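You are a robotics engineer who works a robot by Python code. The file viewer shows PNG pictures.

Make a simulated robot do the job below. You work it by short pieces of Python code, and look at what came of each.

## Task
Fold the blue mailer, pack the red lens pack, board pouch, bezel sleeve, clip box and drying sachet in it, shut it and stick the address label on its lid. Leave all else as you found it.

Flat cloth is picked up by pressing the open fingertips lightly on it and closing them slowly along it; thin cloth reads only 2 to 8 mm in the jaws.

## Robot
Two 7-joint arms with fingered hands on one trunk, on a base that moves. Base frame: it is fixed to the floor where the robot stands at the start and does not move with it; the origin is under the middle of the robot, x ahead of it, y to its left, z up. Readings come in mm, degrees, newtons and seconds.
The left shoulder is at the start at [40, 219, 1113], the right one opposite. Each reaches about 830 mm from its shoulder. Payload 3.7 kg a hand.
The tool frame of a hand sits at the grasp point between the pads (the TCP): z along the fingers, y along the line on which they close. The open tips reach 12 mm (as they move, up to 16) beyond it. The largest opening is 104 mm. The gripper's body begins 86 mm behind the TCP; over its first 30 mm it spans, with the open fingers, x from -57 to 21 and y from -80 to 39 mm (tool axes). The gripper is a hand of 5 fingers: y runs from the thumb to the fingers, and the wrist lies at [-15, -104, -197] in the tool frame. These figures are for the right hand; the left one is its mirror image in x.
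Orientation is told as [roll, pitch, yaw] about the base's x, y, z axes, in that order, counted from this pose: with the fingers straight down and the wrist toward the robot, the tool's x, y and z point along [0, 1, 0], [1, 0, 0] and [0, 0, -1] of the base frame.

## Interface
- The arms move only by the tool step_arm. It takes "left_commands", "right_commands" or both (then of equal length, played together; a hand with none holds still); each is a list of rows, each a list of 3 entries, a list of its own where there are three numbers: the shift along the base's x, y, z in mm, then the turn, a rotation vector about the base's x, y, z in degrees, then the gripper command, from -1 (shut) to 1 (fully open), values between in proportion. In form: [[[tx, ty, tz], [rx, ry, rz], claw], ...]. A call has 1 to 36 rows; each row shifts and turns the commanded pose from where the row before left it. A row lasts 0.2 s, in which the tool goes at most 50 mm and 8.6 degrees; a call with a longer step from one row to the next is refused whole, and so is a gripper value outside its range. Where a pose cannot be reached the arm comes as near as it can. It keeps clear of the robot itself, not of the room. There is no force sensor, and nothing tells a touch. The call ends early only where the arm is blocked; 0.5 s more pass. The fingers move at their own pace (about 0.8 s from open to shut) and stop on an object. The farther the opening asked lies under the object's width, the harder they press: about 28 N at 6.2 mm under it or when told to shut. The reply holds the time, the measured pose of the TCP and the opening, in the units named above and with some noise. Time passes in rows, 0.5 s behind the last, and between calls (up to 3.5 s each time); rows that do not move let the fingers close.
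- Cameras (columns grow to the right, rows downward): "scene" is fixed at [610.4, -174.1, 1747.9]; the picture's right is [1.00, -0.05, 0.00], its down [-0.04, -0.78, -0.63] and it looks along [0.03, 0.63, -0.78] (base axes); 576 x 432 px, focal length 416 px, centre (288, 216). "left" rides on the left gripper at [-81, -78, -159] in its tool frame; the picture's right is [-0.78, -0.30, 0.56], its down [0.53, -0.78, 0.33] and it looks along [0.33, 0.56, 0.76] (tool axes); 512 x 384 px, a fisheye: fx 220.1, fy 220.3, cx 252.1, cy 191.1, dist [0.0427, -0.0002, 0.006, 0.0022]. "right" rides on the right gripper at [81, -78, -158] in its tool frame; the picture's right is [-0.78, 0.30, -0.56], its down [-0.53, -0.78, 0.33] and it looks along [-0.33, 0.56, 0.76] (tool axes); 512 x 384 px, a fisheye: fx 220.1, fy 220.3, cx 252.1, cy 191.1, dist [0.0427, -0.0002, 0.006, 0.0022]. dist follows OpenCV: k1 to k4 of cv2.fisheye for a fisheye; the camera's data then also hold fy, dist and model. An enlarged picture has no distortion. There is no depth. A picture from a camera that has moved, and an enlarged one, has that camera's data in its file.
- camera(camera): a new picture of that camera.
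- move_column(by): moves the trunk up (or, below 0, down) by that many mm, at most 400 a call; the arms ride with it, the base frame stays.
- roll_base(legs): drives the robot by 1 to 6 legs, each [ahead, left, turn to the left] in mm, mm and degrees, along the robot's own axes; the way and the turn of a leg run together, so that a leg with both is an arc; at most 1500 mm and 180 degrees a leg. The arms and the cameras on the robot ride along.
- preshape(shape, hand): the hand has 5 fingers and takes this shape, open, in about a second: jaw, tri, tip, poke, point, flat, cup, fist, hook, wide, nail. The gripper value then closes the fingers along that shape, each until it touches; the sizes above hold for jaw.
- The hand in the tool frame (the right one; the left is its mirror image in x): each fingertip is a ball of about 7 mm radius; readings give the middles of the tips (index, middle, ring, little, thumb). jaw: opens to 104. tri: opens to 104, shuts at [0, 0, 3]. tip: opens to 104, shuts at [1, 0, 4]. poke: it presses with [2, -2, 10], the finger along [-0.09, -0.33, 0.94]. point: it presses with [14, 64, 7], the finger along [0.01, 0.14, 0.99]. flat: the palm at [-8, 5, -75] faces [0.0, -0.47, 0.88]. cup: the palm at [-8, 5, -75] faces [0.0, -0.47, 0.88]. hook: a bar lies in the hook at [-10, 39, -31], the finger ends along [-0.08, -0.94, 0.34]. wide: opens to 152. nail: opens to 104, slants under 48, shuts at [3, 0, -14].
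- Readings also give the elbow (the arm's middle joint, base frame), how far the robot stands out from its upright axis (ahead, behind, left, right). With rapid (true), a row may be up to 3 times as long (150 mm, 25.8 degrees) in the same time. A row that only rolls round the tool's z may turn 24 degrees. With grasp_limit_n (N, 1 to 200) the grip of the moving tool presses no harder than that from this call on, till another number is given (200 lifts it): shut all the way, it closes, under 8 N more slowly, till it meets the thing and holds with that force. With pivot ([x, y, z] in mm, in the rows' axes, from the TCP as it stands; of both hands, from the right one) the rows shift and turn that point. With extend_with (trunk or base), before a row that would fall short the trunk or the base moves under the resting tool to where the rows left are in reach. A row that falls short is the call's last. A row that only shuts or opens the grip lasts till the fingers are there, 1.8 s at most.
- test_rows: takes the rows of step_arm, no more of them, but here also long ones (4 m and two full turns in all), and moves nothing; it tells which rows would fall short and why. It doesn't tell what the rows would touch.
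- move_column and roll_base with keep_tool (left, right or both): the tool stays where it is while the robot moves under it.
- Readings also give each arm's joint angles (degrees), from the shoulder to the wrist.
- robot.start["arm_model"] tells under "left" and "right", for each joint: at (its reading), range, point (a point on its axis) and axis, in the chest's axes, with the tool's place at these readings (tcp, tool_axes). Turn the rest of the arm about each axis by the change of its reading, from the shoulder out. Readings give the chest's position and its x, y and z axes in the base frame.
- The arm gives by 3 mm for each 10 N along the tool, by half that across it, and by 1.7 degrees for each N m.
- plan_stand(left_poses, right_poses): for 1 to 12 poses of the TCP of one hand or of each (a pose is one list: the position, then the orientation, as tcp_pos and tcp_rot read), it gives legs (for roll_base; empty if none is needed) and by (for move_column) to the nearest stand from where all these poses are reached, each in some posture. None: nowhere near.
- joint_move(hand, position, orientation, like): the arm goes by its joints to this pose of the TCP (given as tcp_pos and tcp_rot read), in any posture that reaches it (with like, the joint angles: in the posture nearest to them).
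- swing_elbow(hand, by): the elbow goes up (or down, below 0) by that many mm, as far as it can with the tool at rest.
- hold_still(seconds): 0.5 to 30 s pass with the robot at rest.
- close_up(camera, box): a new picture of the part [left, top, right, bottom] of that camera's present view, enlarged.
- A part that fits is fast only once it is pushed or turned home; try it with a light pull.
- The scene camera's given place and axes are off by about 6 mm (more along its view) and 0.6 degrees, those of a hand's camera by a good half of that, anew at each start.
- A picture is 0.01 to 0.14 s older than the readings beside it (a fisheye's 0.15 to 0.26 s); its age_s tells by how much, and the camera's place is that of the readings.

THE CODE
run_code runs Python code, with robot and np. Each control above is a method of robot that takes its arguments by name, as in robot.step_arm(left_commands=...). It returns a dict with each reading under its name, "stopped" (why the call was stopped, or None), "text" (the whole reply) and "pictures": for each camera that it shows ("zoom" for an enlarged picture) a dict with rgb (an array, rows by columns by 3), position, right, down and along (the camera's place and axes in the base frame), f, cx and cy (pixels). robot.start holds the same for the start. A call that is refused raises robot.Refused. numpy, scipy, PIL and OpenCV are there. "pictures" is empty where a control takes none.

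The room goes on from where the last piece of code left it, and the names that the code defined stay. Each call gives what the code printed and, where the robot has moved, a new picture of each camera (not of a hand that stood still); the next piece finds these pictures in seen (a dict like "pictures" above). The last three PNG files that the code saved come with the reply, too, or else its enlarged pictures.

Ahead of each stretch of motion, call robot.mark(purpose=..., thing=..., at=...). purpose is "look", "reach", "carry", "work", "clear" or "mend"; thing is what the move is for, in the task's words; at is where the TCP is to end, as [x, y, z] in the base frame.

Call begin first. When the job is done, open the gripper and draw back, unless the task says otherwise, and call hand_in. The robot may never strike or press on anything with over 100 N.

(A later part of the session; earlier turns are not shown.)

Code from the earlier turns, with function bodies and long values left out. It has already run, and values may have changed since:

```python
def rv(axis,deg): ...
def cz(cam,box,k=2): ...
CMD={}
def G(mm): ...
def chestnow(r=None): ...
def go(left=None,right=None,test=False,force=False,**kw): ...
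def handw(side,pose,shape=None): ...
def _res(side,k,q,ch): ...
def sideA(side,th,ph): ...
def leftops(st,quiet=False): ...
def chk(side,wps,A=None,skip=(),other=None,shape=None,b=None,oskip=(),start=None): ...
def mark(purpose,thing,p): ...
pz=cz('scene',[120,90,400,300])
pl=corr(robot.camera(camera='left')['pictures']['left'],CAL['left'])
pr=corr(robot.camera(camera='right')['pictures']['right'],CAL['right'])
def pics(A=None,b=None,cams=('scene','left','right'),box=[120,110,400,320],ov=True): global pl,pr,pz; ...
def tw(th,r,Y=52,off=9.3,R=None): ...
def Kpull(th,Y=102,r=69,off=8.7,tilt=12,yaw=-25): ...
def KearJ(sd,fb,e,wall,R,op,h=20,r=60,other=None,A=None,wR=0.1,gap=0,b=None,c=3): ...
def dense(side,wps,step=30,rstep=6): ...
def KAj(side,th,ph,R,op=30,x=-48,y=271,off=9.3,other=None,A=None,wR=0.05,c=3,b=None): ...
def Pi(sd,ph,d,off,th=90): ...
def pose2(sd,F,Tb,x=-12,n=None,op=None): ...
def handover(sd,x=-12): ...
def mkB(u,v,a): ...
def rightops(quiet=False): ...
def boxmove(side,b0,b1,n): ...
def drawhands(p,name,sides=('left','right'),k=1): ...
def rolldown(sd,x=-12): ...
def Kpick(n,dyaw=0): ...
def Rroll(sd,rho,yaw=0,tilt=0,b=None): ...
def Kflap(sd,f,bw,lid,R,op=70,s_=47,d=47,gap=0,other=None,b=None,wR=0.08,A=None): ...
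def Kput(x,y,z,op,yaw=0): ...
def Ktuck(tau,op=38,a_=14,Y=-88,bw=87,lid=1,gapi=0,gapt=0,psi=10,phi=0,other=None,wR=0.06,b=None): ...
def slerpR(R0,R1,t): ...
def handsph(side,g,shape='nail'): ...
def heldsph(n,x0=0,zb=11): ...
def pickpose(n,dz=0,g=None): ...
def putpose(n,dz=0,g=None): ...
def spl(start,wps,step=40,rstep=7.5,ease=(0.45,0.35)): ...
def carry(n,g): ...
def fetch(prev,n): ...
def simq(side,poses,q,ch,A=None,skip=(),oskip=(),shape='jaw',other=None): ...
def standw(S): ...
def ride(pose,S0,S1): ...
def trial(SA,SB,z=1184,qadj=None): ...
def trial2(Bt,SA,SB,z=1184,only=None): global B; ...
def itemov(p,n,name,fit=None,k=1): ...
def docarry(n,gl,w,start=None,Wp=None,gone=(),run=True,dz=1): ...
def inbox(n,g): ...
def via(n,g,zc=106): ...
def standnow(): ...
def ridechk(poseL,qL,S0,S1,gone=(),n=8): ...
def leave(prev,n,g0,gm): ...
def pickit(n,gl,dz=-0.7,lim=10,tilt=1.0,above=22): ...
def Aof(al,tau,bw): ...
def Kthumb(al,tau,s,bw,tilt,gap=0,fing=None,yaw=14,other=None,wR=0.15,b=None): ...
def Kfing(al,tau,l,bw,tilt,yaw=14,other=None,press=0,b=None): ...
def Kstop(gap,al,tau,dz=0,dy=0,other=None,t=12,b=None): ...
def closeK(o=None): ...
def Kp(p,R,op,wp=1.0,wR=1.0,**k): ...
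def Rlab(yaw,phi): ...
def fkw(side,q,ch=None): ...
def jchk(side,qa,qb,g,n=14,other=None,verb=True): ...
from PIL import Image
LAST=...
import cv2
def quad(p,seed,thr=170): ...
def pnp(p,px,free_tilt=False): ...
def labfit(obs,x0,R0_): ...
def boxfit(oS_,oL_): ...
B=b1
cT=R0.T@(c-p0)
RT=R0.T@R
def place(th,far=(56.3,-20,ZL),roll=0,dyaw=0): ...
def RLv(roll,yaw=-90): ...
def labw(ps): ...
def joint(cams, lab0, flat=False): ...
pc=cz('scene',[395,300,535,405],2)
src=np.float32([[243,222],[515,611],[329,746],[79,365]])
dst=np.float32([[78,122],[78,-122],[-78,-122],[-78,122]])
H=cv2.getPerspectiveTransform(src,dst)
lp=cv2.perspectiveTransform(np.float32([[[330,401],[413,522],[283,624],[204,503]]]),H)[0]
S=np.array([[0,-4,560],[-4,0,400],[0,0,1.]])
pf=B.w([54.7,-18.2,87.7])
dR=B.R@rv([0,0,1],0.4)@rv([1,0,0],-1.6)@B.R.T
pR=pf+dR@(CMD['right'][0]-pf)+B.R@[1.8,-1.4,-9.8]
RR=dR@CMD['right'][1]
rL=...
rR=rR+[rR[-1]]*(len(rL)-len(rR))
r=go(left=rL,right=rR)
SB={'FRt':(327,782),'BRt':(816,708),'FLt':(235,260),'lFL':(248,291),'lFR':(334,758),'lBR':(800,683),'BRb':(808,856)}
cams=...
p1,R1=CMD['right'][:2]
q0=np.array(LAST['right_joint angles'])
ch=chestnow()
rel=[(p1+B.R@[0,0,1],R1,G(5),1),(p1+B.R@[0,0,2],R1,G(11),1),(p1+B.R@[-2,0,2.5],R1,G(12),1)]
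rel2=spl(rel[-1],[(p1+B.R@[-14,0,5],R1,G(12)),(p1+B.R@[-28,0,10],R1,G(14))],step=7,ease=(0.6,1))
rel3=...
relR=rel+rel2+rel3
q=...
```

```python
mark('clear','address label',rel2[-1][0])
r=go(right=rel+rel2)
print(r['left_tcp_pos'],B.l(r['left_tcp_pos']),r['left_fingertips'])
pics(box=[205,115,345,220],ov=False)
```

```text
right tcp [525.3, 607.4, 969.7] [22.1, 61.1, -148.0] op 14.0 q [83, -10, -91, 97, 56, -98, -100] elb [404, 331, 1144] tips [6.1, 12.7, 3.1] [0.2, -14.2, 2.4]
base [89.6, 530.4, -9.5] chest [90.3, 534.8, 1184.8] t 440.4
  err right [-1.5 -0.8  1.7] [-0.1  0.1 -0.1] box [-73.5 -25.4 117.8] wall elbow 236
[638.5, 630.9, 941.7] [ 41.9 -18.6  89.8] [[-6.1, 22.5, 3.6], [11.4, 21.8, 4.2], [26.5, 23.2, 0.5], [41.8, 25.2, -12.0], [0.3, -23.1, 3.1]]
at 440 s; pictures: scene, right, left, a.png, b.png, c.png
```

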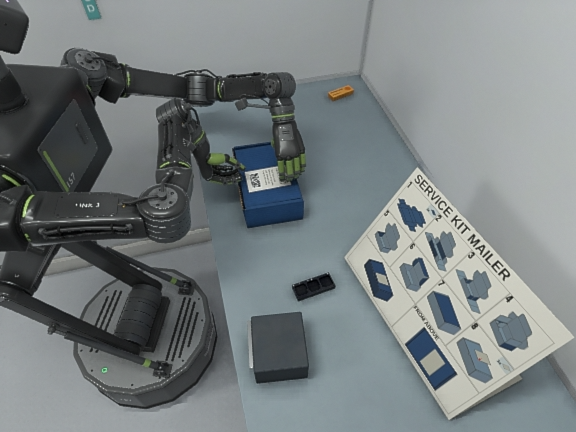

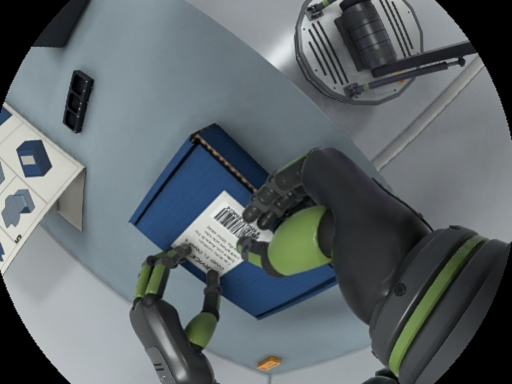

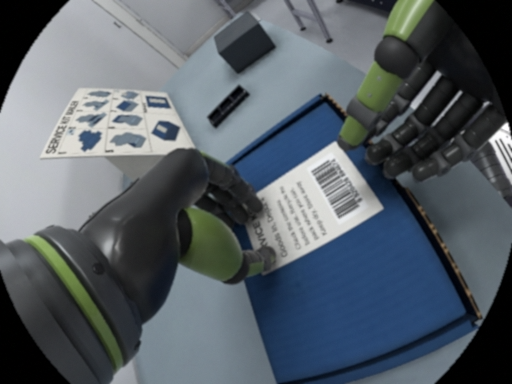

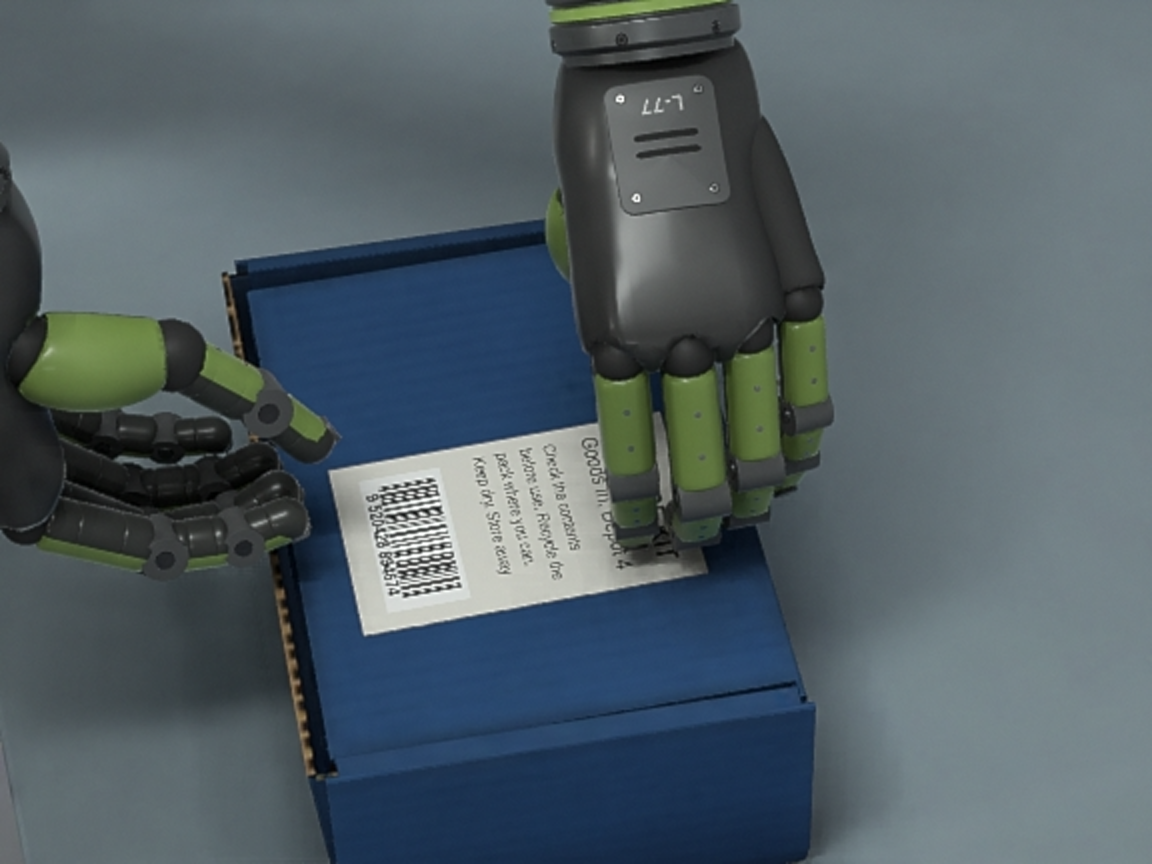

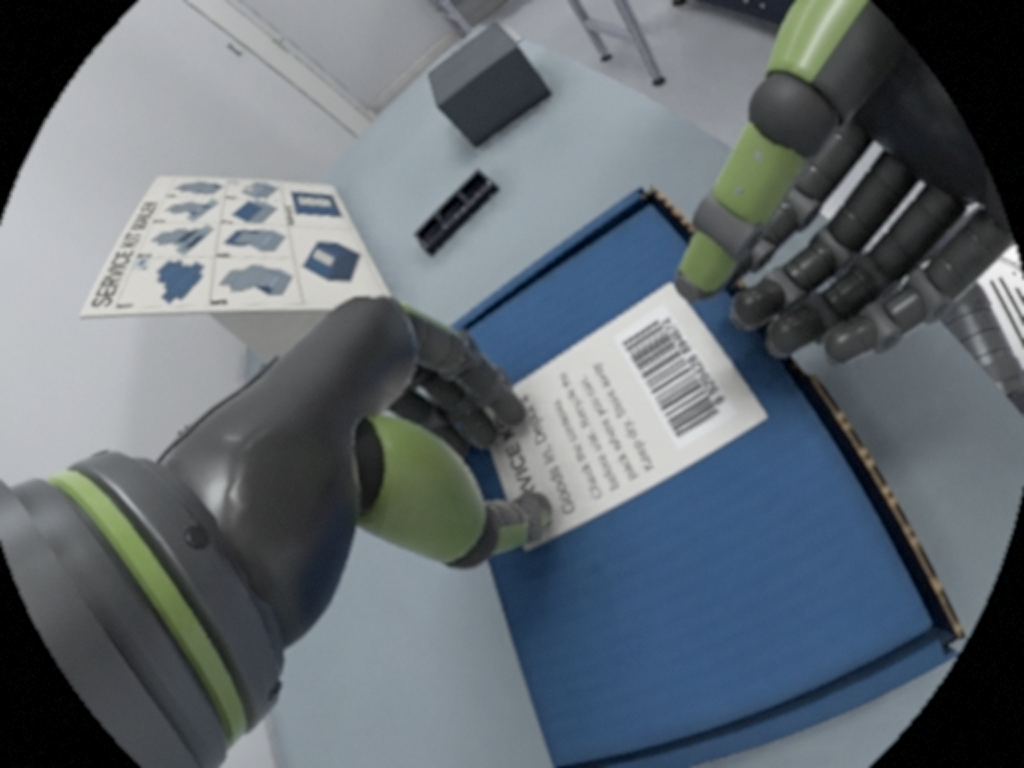

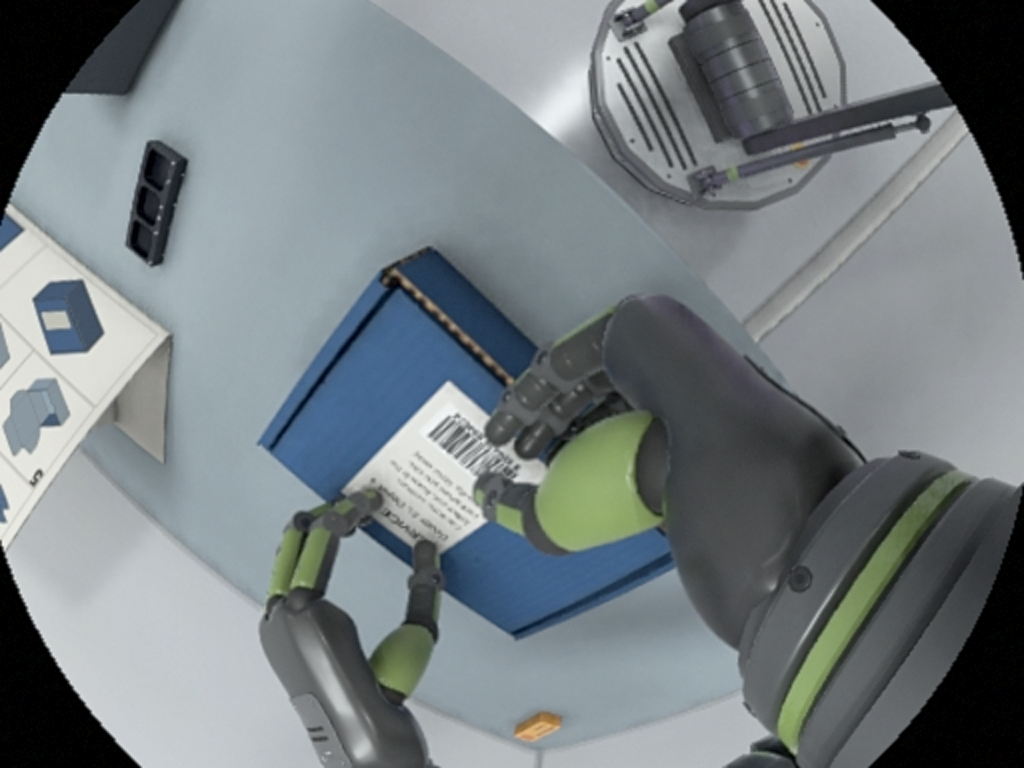

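```python
pl0=CMD['left'][0].copy()
rL=[(B.w([42,-21,88]),RLv(0),G(30),1),(B.w([42,-21,85.5]),RLv(0),G(30),1),(B.w([42,-21,84.5]),RLv(0),G(30),1)]
rL=rL+[rL[-1]]*(len(rel3)-len(rL))
mark('work','address label',rL[-1][0])
r=go(left=rL,right=rel3)
print(r['left_fingertips'])
pics(box=[205,115,345,220],ov=False)
```

```text
left tcp [637.4, 629.4, 942.1] [0.0, -0.2, -81.6] op 29.7 q [52, 36, -35, 85, 80, -85, -42] elb [404, 882, 1038] tips [-6.5, 21.2, 3.8] [0.0, -20.0, 2.1]
right tcp [501.6, 472.2, 1017.0] [22.0, 61.2, -148.1] op 68.6 q [91, 15, -89, 123, 65, -98, -98] elb [385, 198, 1193] tips [6.2, 41.9, 4.3] [0.2, -42.1, 2.5]
base [89.6, 530.4, -9.5] chest [87.9, 532.1, 1185.8] t 442.4
  err left [-1.5  0.8  5.7] [-0.2 -0.   0. ] box [ 40.6 -19.9  90.2] wall elbow 236
  err right [-0.5 -1.  -1. ] [-0.  -0.  -0.1] box [-116.6 -155.7  165.1] wall elbow 236
[[-6.5, 21.2, 3.8], [11.3, 22.4, 2.7], [26.5, 23.2, 0.5], [41.8, 25.2, -12.0], [0.0, -20.0, 2.1]]
at 442 s; pictures: scene, right, a.png, b.png, c.png
```

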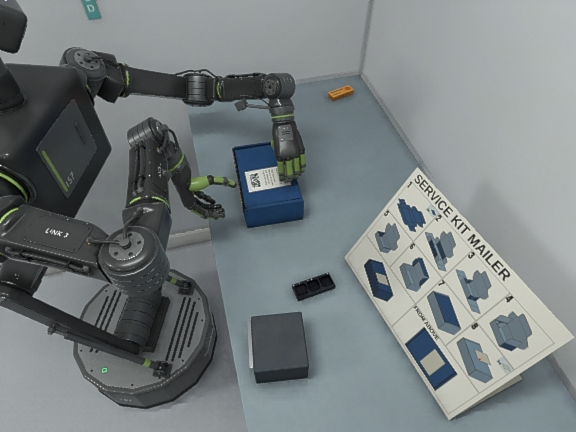

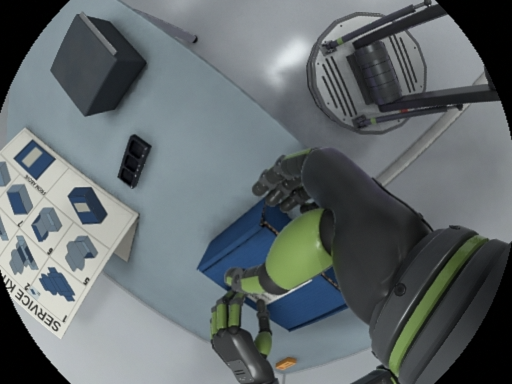

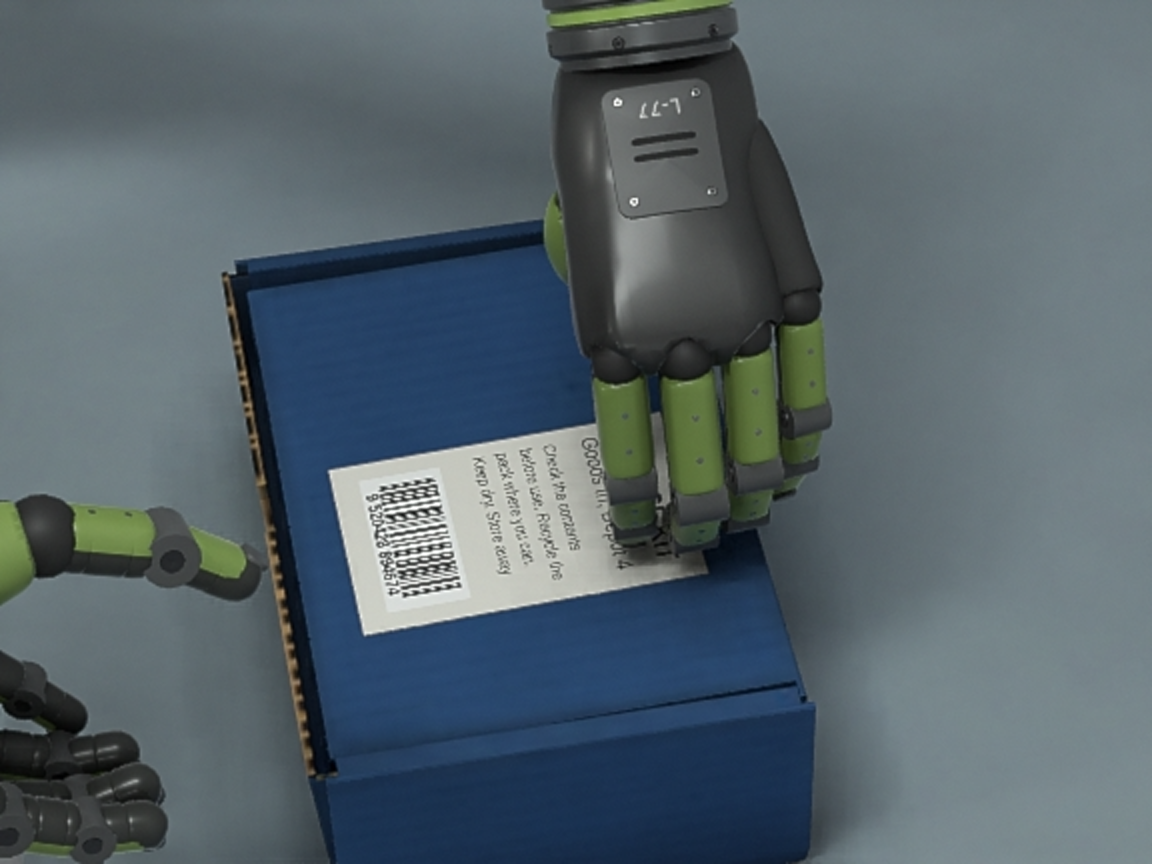

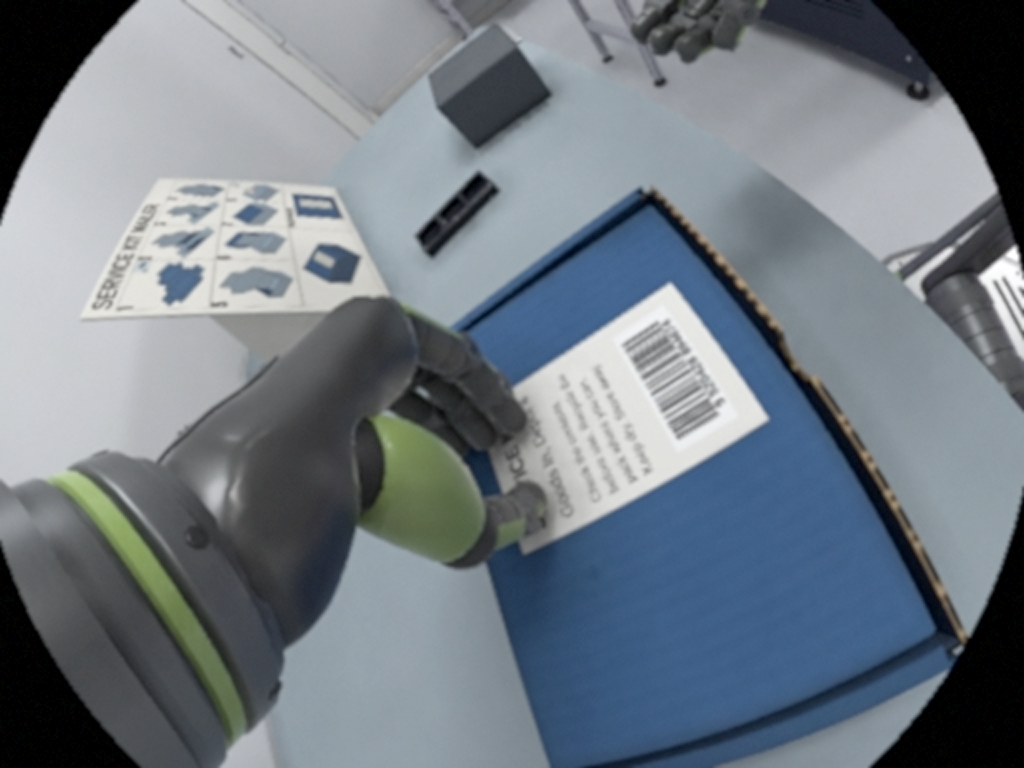

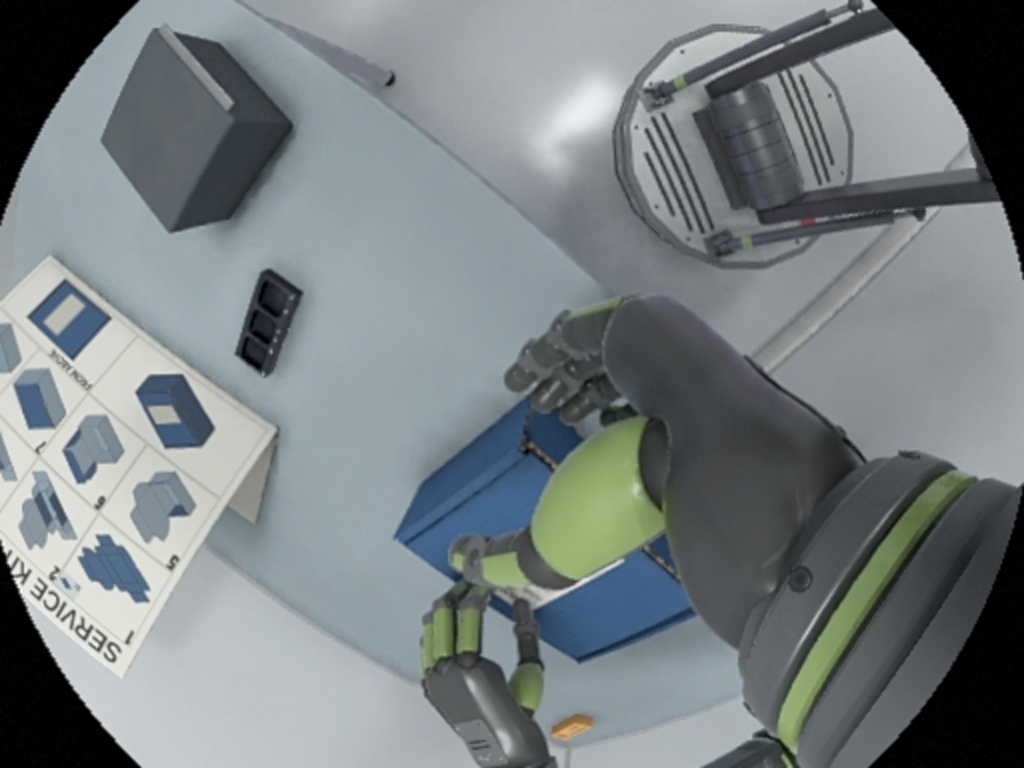

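```python
def dab(x0,x1,g0,g1,zp):
    d=x1-x0
    return [(B.w([x0,-21,93]),RLv(0),G(g0),1),(B.w([x0+d*.2,-21,100]),RLv(0),G(g0*.6+g1*.4),1),(B.w([x0+d*.6,-21,102]),RLv(0),G(g1),1),(B.w([x0+d*.93,-21,98]),RLv(0),G(g1),1),(B.w([x1,-21,91]),RLv(0),G(g1),1),(B.w([x1,-21,zp+1.5]),RLv(0),G(g1),1),(B.w([x1,-21,zp]),RLv(0),G(g1),1),(B.w([x1,-21,zp]),RLv(0),G(g1),1)]
d1=dab(42,-1,30,14,85); d2=dab(-1,-42,14,34,84.5)
q,st,_=simq('left',d1+d2,np.array(LAST['left_joint angles']),chestnow(),other=CMD['right']); print(st,q.round())
mark('work','address label',d1[-1][0])
r=go(left=d1); print(r['left_fingertips'])
pz=cz('scene',[205,115,345,220]); Image.fromarray(pz['rgb']).save('a.png')
```

```text
{'err': 0, 'pan': (-3, 'mb', 'lid'), 'env': (76, 'mb', 'table'), 'trunk': 234, 'wall': 196, 'q4': (85, 107), 'lim': 29, 'oh': 90} [ 42.  43. -34. 107.  80. -83. -29.]
left tcp [596.0, 622.3, 940.6] [-0.1, -0.1, -81.6] op 15.5 q [47, 40, -34, 97, 80, -84, -34] elb [386, 899, 1028] tips [-6.0, 14.1, 3.9] [0.0, -13.5, 1.9]
base [89.6, 530.4, -9.5] chest [87.8, 531.5, 1185.0] t 444.5
  err left [-0.4 -0.   3.7] [-0.1  0.1  0. ] box [ -1.4 -21.   88.7] wall elbow 216
[[-6.0, 14.1, 3.9], [11.6, 14.5, 3.2], [26.3, 14.7, 0.8], [41.5, 17.2, -11.8], [0.0, -13.5, 1.9]]
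at 445 s; pictures: scene, left, a.png
```

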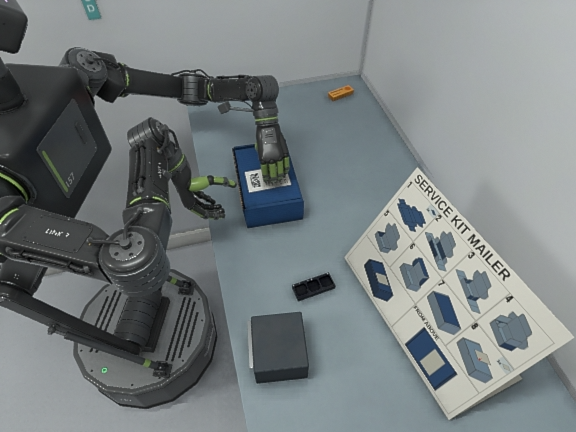

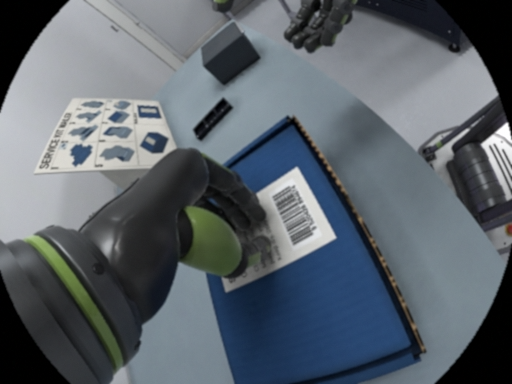

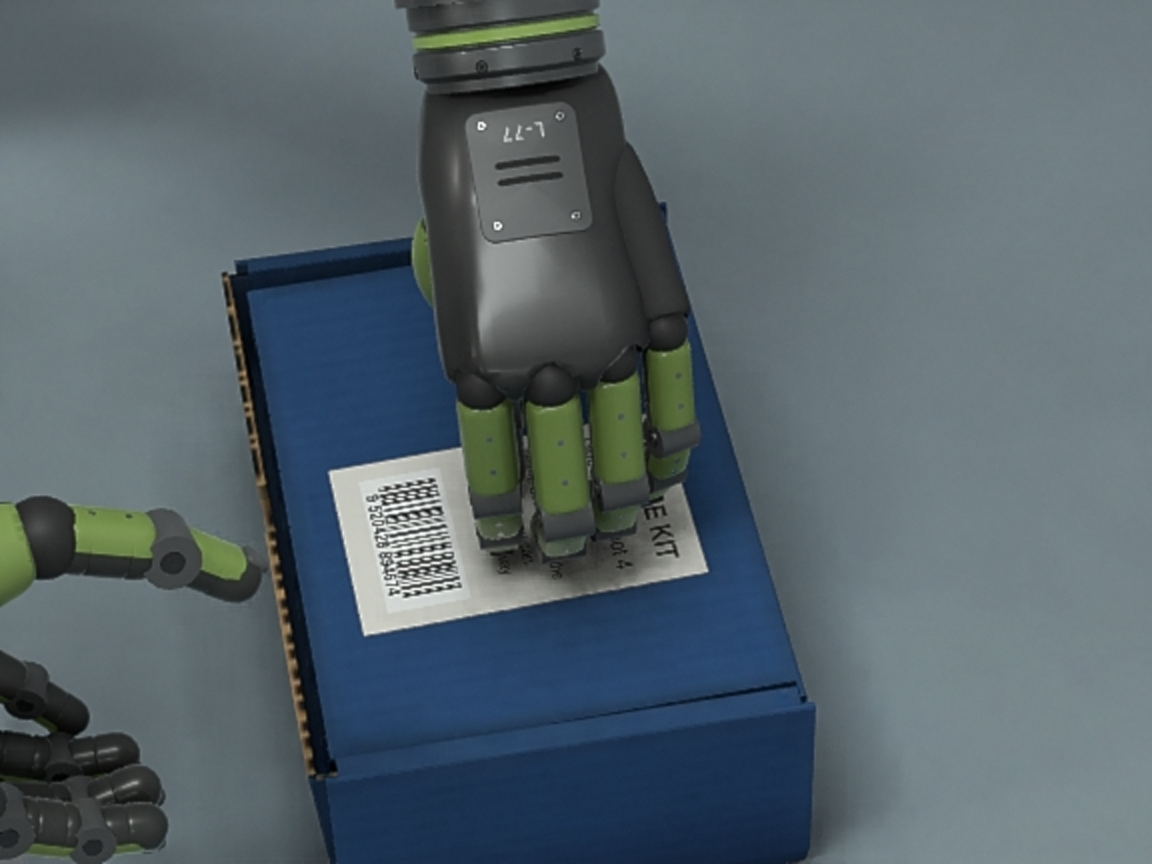

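```python
d2=dab(-1,-42,14,34,83.5)
mark('work','address label',d2[-1][0])
r=go(left=d2); print(r['left_fingertips'])
pz=cz('scene',[205,115,345,220]); Image.fromarray(pz['rgb']).save('a.png')
```

```text
left tcp [556.0, 616.5, 938.8] [0.1, 0.0, -81.6] op 36.6 q [42, 42, -34, 107, 79, -83, -28] elb [369, 918, 1021] tips [-6.4, 23.2, 3.8] [-0.7, -26.1, 2.2]
base [89.6, 530.4, -9.5] chest [87.4, 531.8, 1185.0] t 446.6
  err left [0.2 0.2 3.4] [ 0.  -0.1  0. ] box [-41.8 -20.9  86.9] wall elbow 194
[[-6.4, 23.2, 3.8], [10.7, 23.7, 2.5], [27.1, 24.3, 0.9], [41.8, 26.1, -12.1], [-0.7, -26.1, 2.2]]
at 447 s; pictures: scene, left, a.png
```

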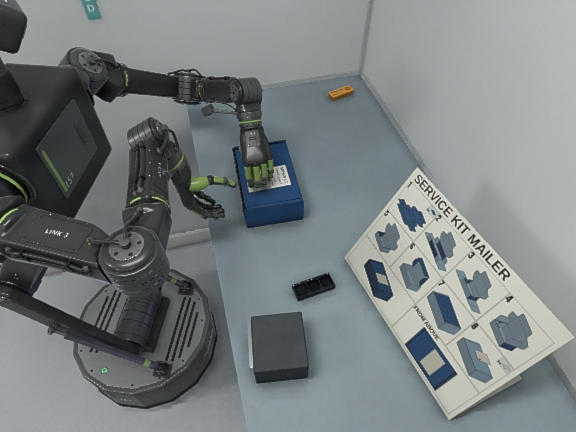

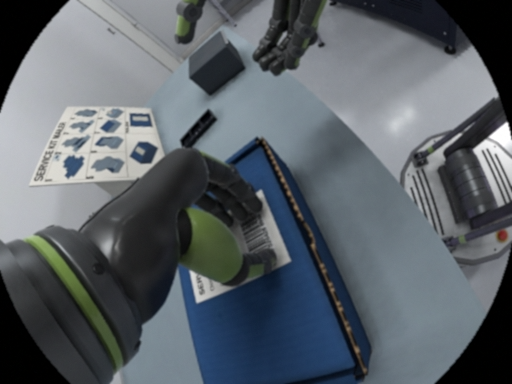

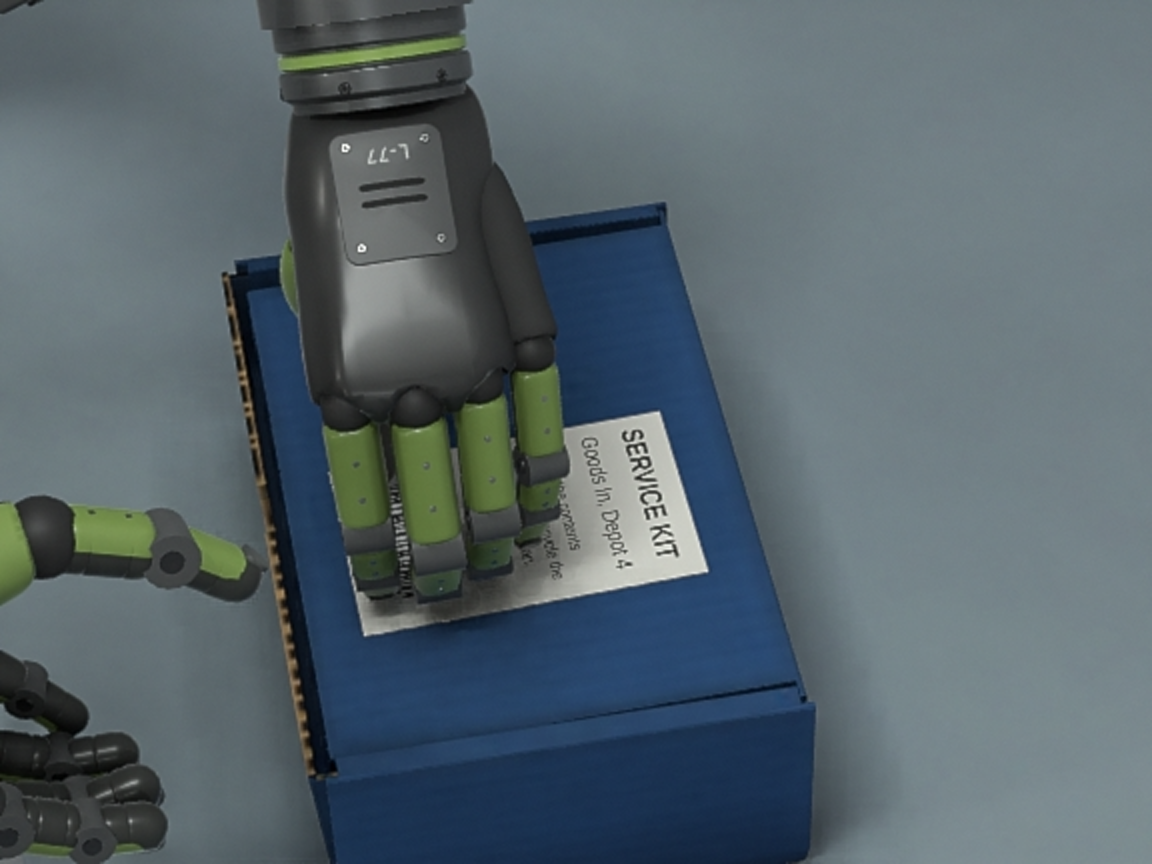

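```python
pz0=pz
rub=[(B.w([-42,-19,84.6]),RLv(0),G(34),1),(B.w([-42,-16,84.8]),RLv(0),G(34),1),(B.w([-42,-14,84.8]),RLv(0),G(34),1)]
mark('work','address label',rub[-1][0])
r=go(left=rub); print(r['left_fingertips'])
pz=cz('scene',[205,115,345,220]); Image.fromarray(pz['rgb']).save('a.png')
d=np.abs(pz['rgb'].astype(float)-pz0['rgb']).mean(2); Image.fromarray(np.clip(d*5,0,255).astype(np.uint8)).save('b.png')
```

```text
left tcp [554.9, 623.0, 939.0] [0.0, -0.3, -81.6] op 34.7 q [42, 44, -33, 107, 80, -83, -29] elb [366, 923, 1019] tips [-6.4, 23.2, 3.8] [-0.4, -25.9, 2.7]
base [89.6, 530.4, -9.5] chest [87.8, 531.9, 1185.0] t 447.7
  err left [ 0.1 -0.3  2.3] [-0.3 -0.   0. ] box [-41.9 -14.3  87.1] wall elbow 189
[[-6.4, 23.2, 3.8], [10.8, 23.8, 2.6], [27.1, 24.3, 0.9], [41.8, 26.1, -12.1], [-0.4, -25.9, 2.7]]
at 448 s; pictures: scene, left, a.png, b.png
```

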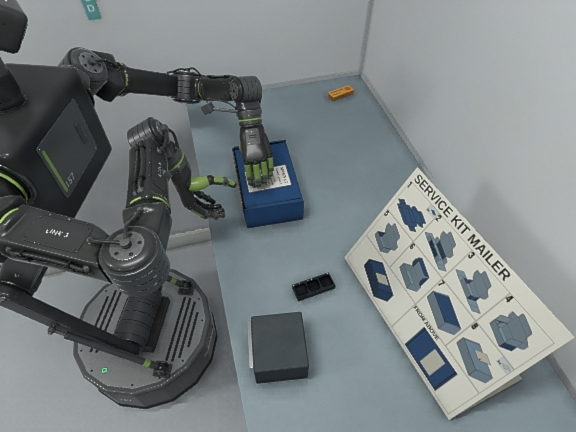

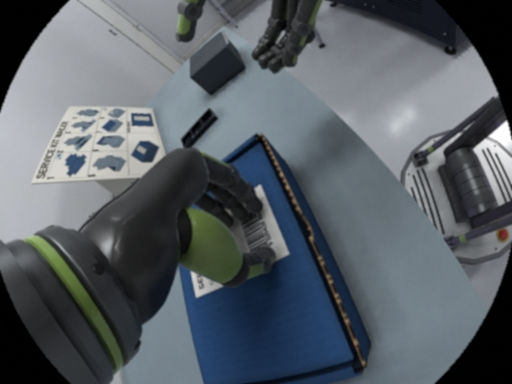

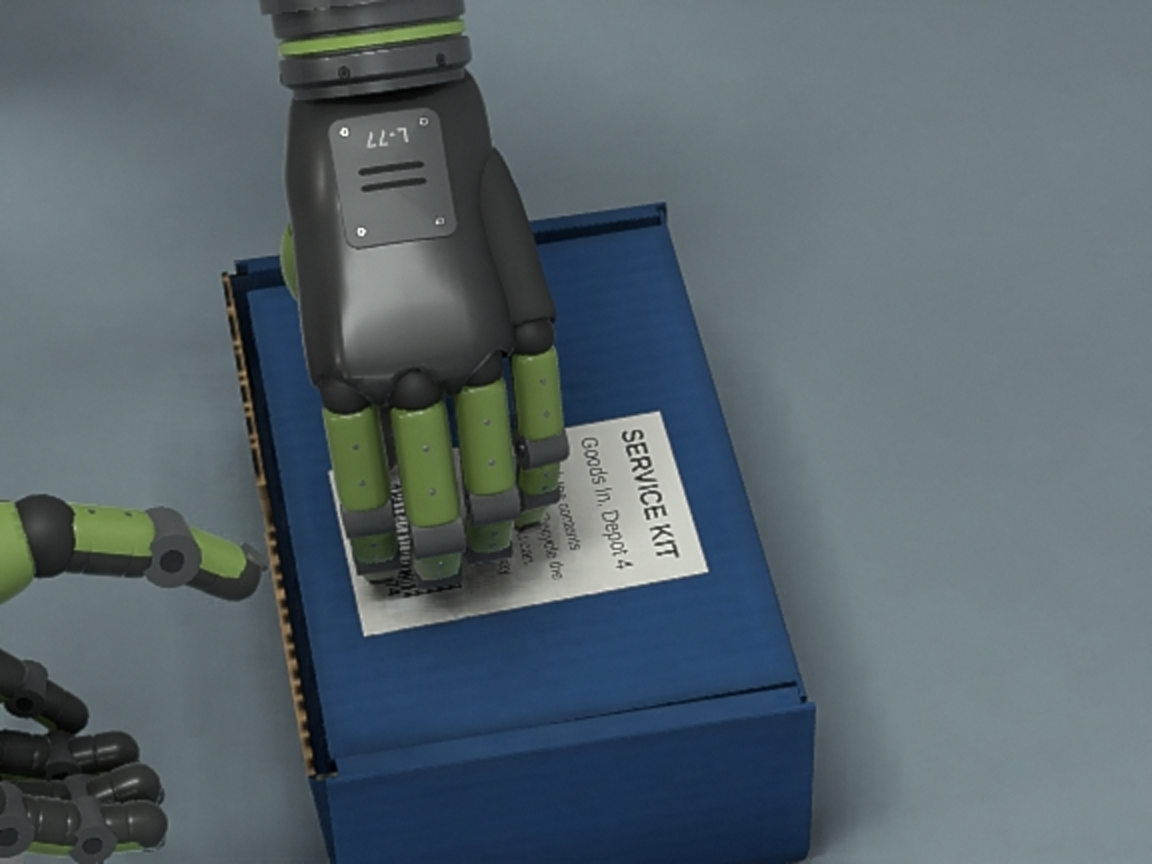

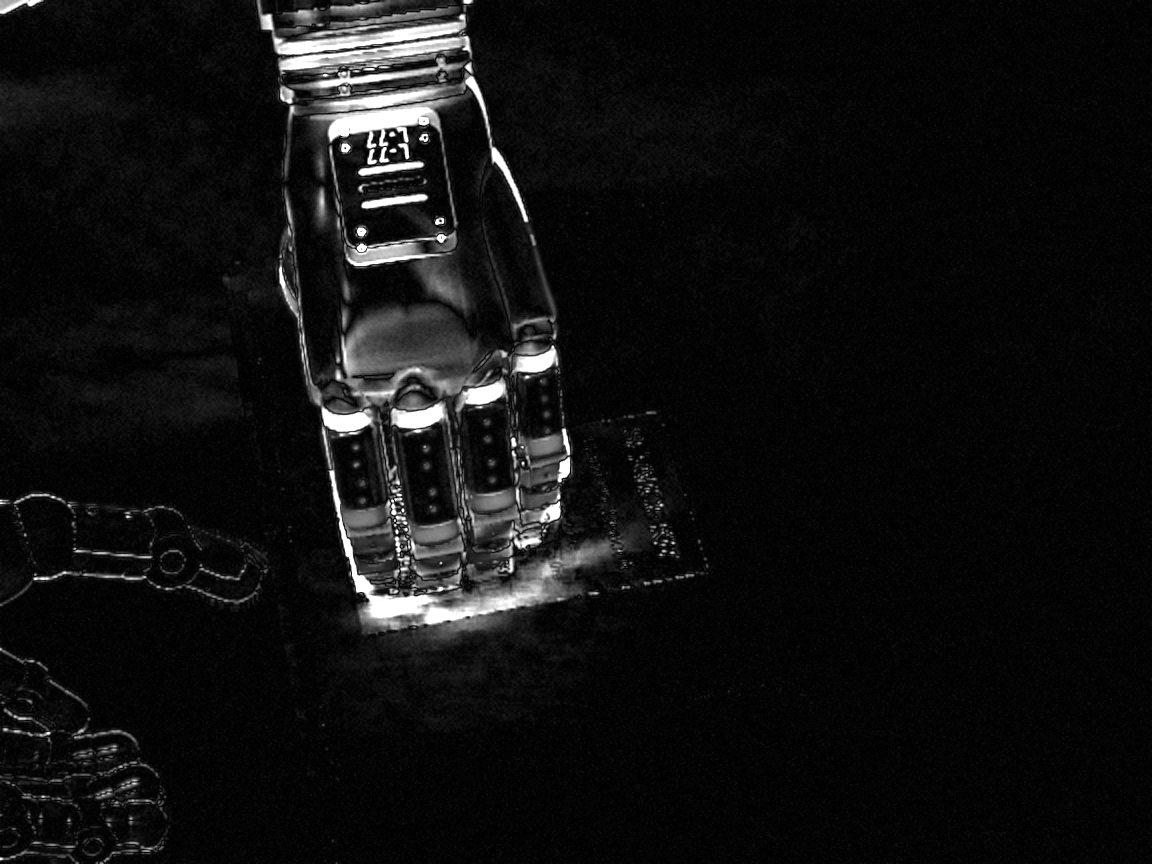

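```python
rL=spl(CMD['left'],[(B.w([-42,-13,106]),RLv(0),G(36)),(B.w([-36,8,150]),RLv(0),G(75)),(B.w([-24,50,190]),RLv(0),1)],step=26,ease=(0.5,0.35))
rR=spl(CMD['right'],[(CMD['right'][0]+B.R@[-6,-45,14],CMD['right'][1],1)],step=10)
n=max(len(rL),len(rR)); rL+= [rL[-1]]*(n-len(rL)); rR+=[rR[-1]]*(n-len(rR))
print(simq('left',rL,np.array(LAST['left_joint angles']),chestnow(),other=CMD['right'])[:2]); print(simq('right',rR,np.array(LAST['right_joint angles']),chestnow())[:2])
mark('clear','blue mailer',rL[-1][0])
r=go(left=rL,right=rR)
pics(box=[205,125,345,230],ov=False)
```

```text
(array([ 52.1,  50.4, -25.3, 103.9,  93.4, -95.1, -30.1]), {'err': 0, 'pan': (9, 'mb', 'lid'), 'env': (85, 'elb', 'wall'), 'trunk': 234, 'wall': 168, 'q4': (104, 108), 'lim': 20, 'oh': 95})
(array([  92.4,   23. ,  -87.2,  126.5,   66.6,  -97.1, -102.9]), {'err': 0, 'pan': (69, 'rb', 'fw'), 'env': (120, 'rb', 'table'), 'trunk': 132, 'wall': 615, 'q4': (122, 127), 'lim': 17, 'oh': 1000.0})
left tcp [564.4, 689.6, 1042.9] [-0.2, 0.0, -81.5] op 96.4 q [52, 50, -25, 104, 93, -95, -29] elb [376, 950, 1074] tips [-5.9, 55.3, 3.4] [0.0, -60.2, 0.5]
right tcp [502.5, 427.1, 1030.1] [22.0, 61.0, -148.0] op 98.5 q [92, 24, -87, 127, 67, -97, -103] elb [366, 153, 1200] tips [6.1, 59.1, 3.1] [-0.1, -59.1, 2.1]
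base [89.6, 530.4, -9.5] chest [88.3, 531.9, 1185.0] t 449.9
  err left [1.1 0.4 1. ] [-0.   0.2  0.1] box [-22.9  50.2 191. ] wall elbow 164
  err right [-0.2 -0.7 -1.9] [-0.1  0.2  0. ] box [-122.3 -200.5  178.2] wall elbow 164
at 451 s; pictures: scene, right, left, a.png, b.png, c.png
```

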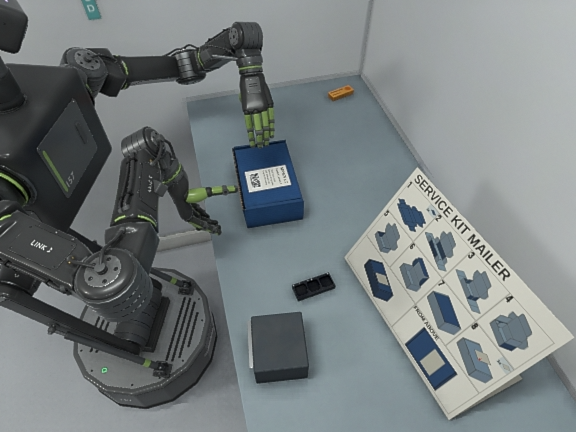

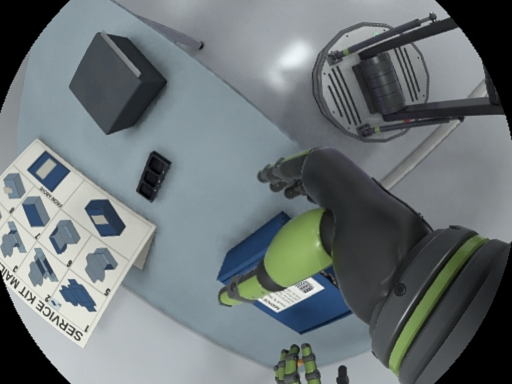

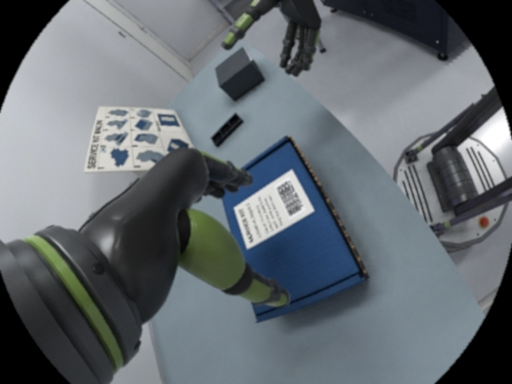

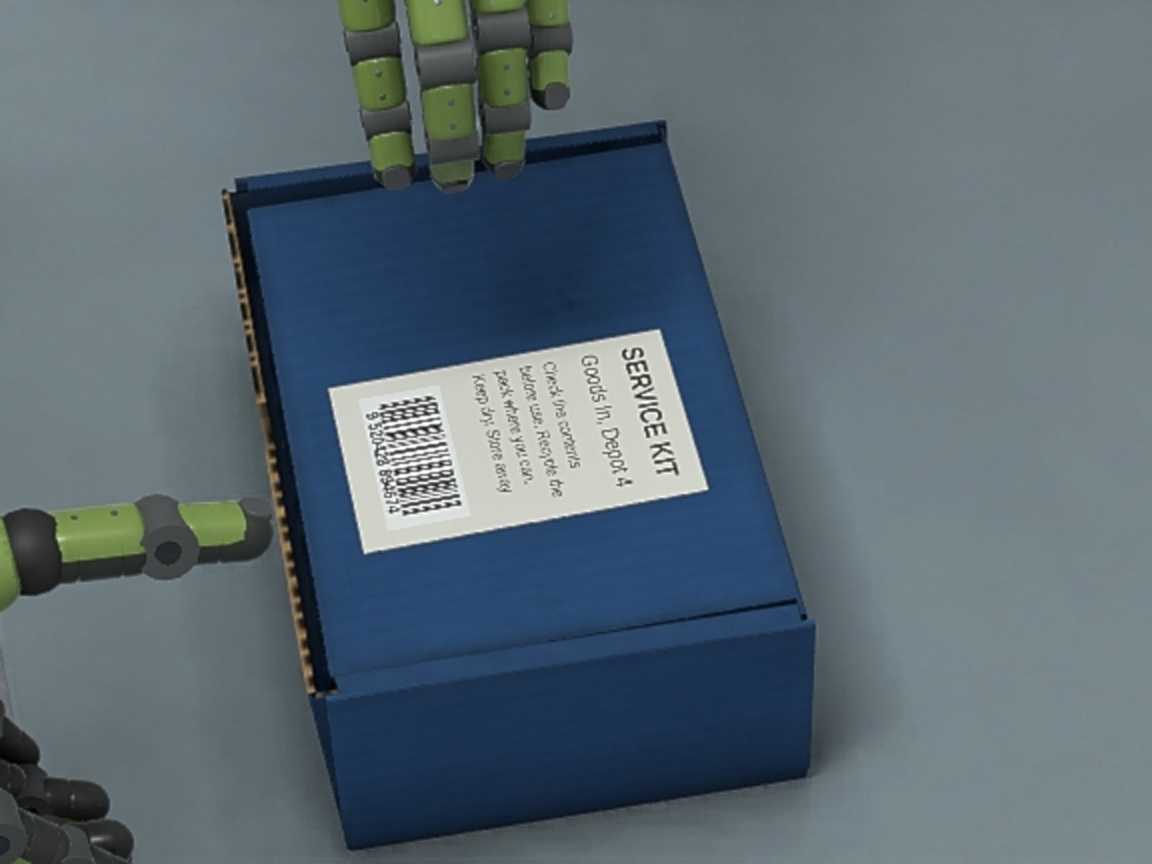

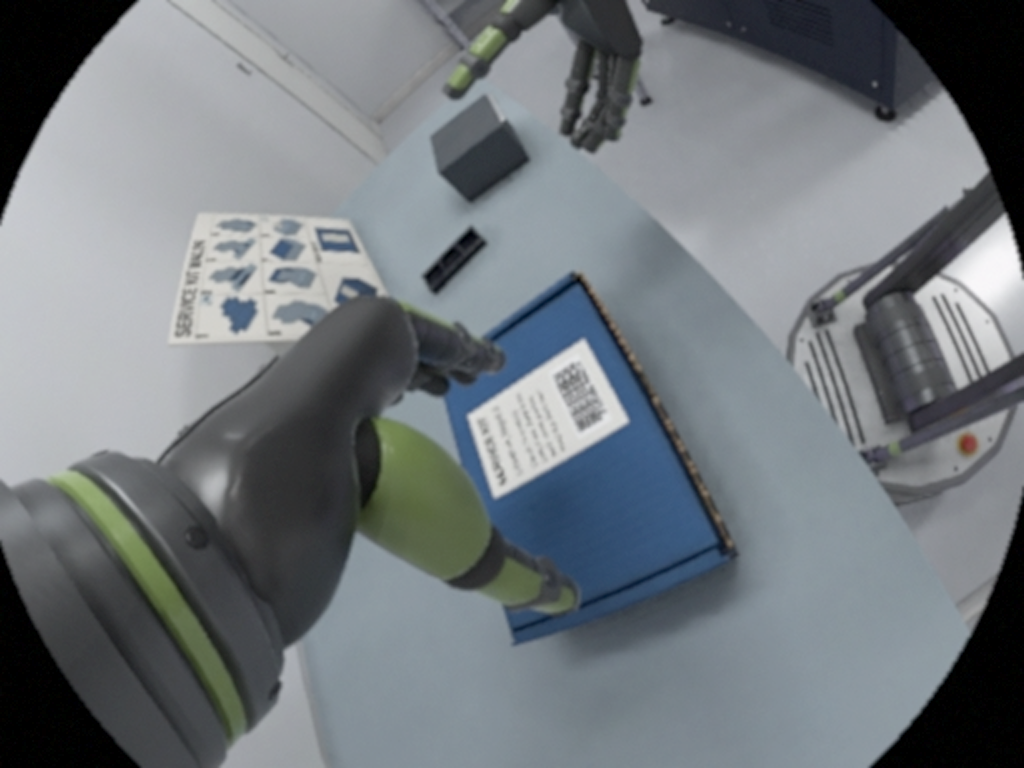

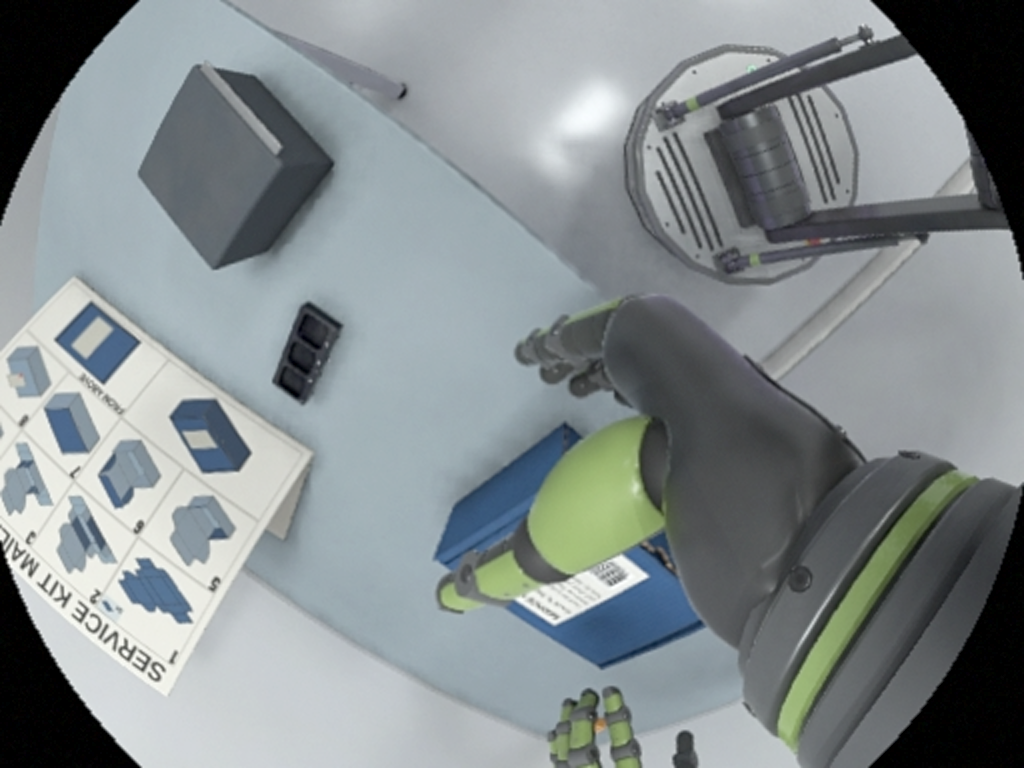

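```python
cams=[(pz,1,{'FRt':(327,700),'BRt':(816,626),'FRb':(349,850),'BRb':(808,774),'FLt':(235,178),'BLt':(666,120),'lFL':(248,209),'lBL':(667,142),'lFR':(334,676),'lBR':(800,601)},{0:(365,554),1:(328,388),2:(660,329),3:(709,490)}),
 (pl,2,{'BLt':(513,645),'FRt':(574,273),'lFL':(719,543)},{0:(584,338),1:(630,422),2:(494,499),3:(466,414)})]
xj=joint(cams,[-57,-20,74,0,0,0])
s0=robot.start['pictures']['scene']['rgb']; s1=robot.camera(camera='scene')['pictures']['scene']['rgb']
Image.fromarray(np.hstack([s0,s1])).resize((1728,648),Image.LANCZOS).save('a.png')
Image.fromarray(((s0.astype(float)+s1)/2).astype(np.uint8)).resize((1152,864),Image.LANCZOS).save('b.png')
pzl=cz('left',[230,125,385,335],2); Image.fromarray(np.clip(255*(pzl['rgb']/255.)**0.7,0,255).astype(np.uint8)).save('c.png')
```

```text
label [-57.9 -24.3  74.4   0.4  -1.8   0.9] rms 1.4 max 4.9
corners [[-57.3, -62.0, 74.2], [-58.5, 13.4, 74.6], [55.1, 15.1, 78.2], [56.2, -60.3, 77.7]]
cam offs [[0.3, 2.5, -3.0, 0.6, -0.1, 0.1], [-1.6, -1.1, 2.7, -0.4, -0.6, 0.0]]
at 455 s; pictures: a.png, b.png, c.png
```

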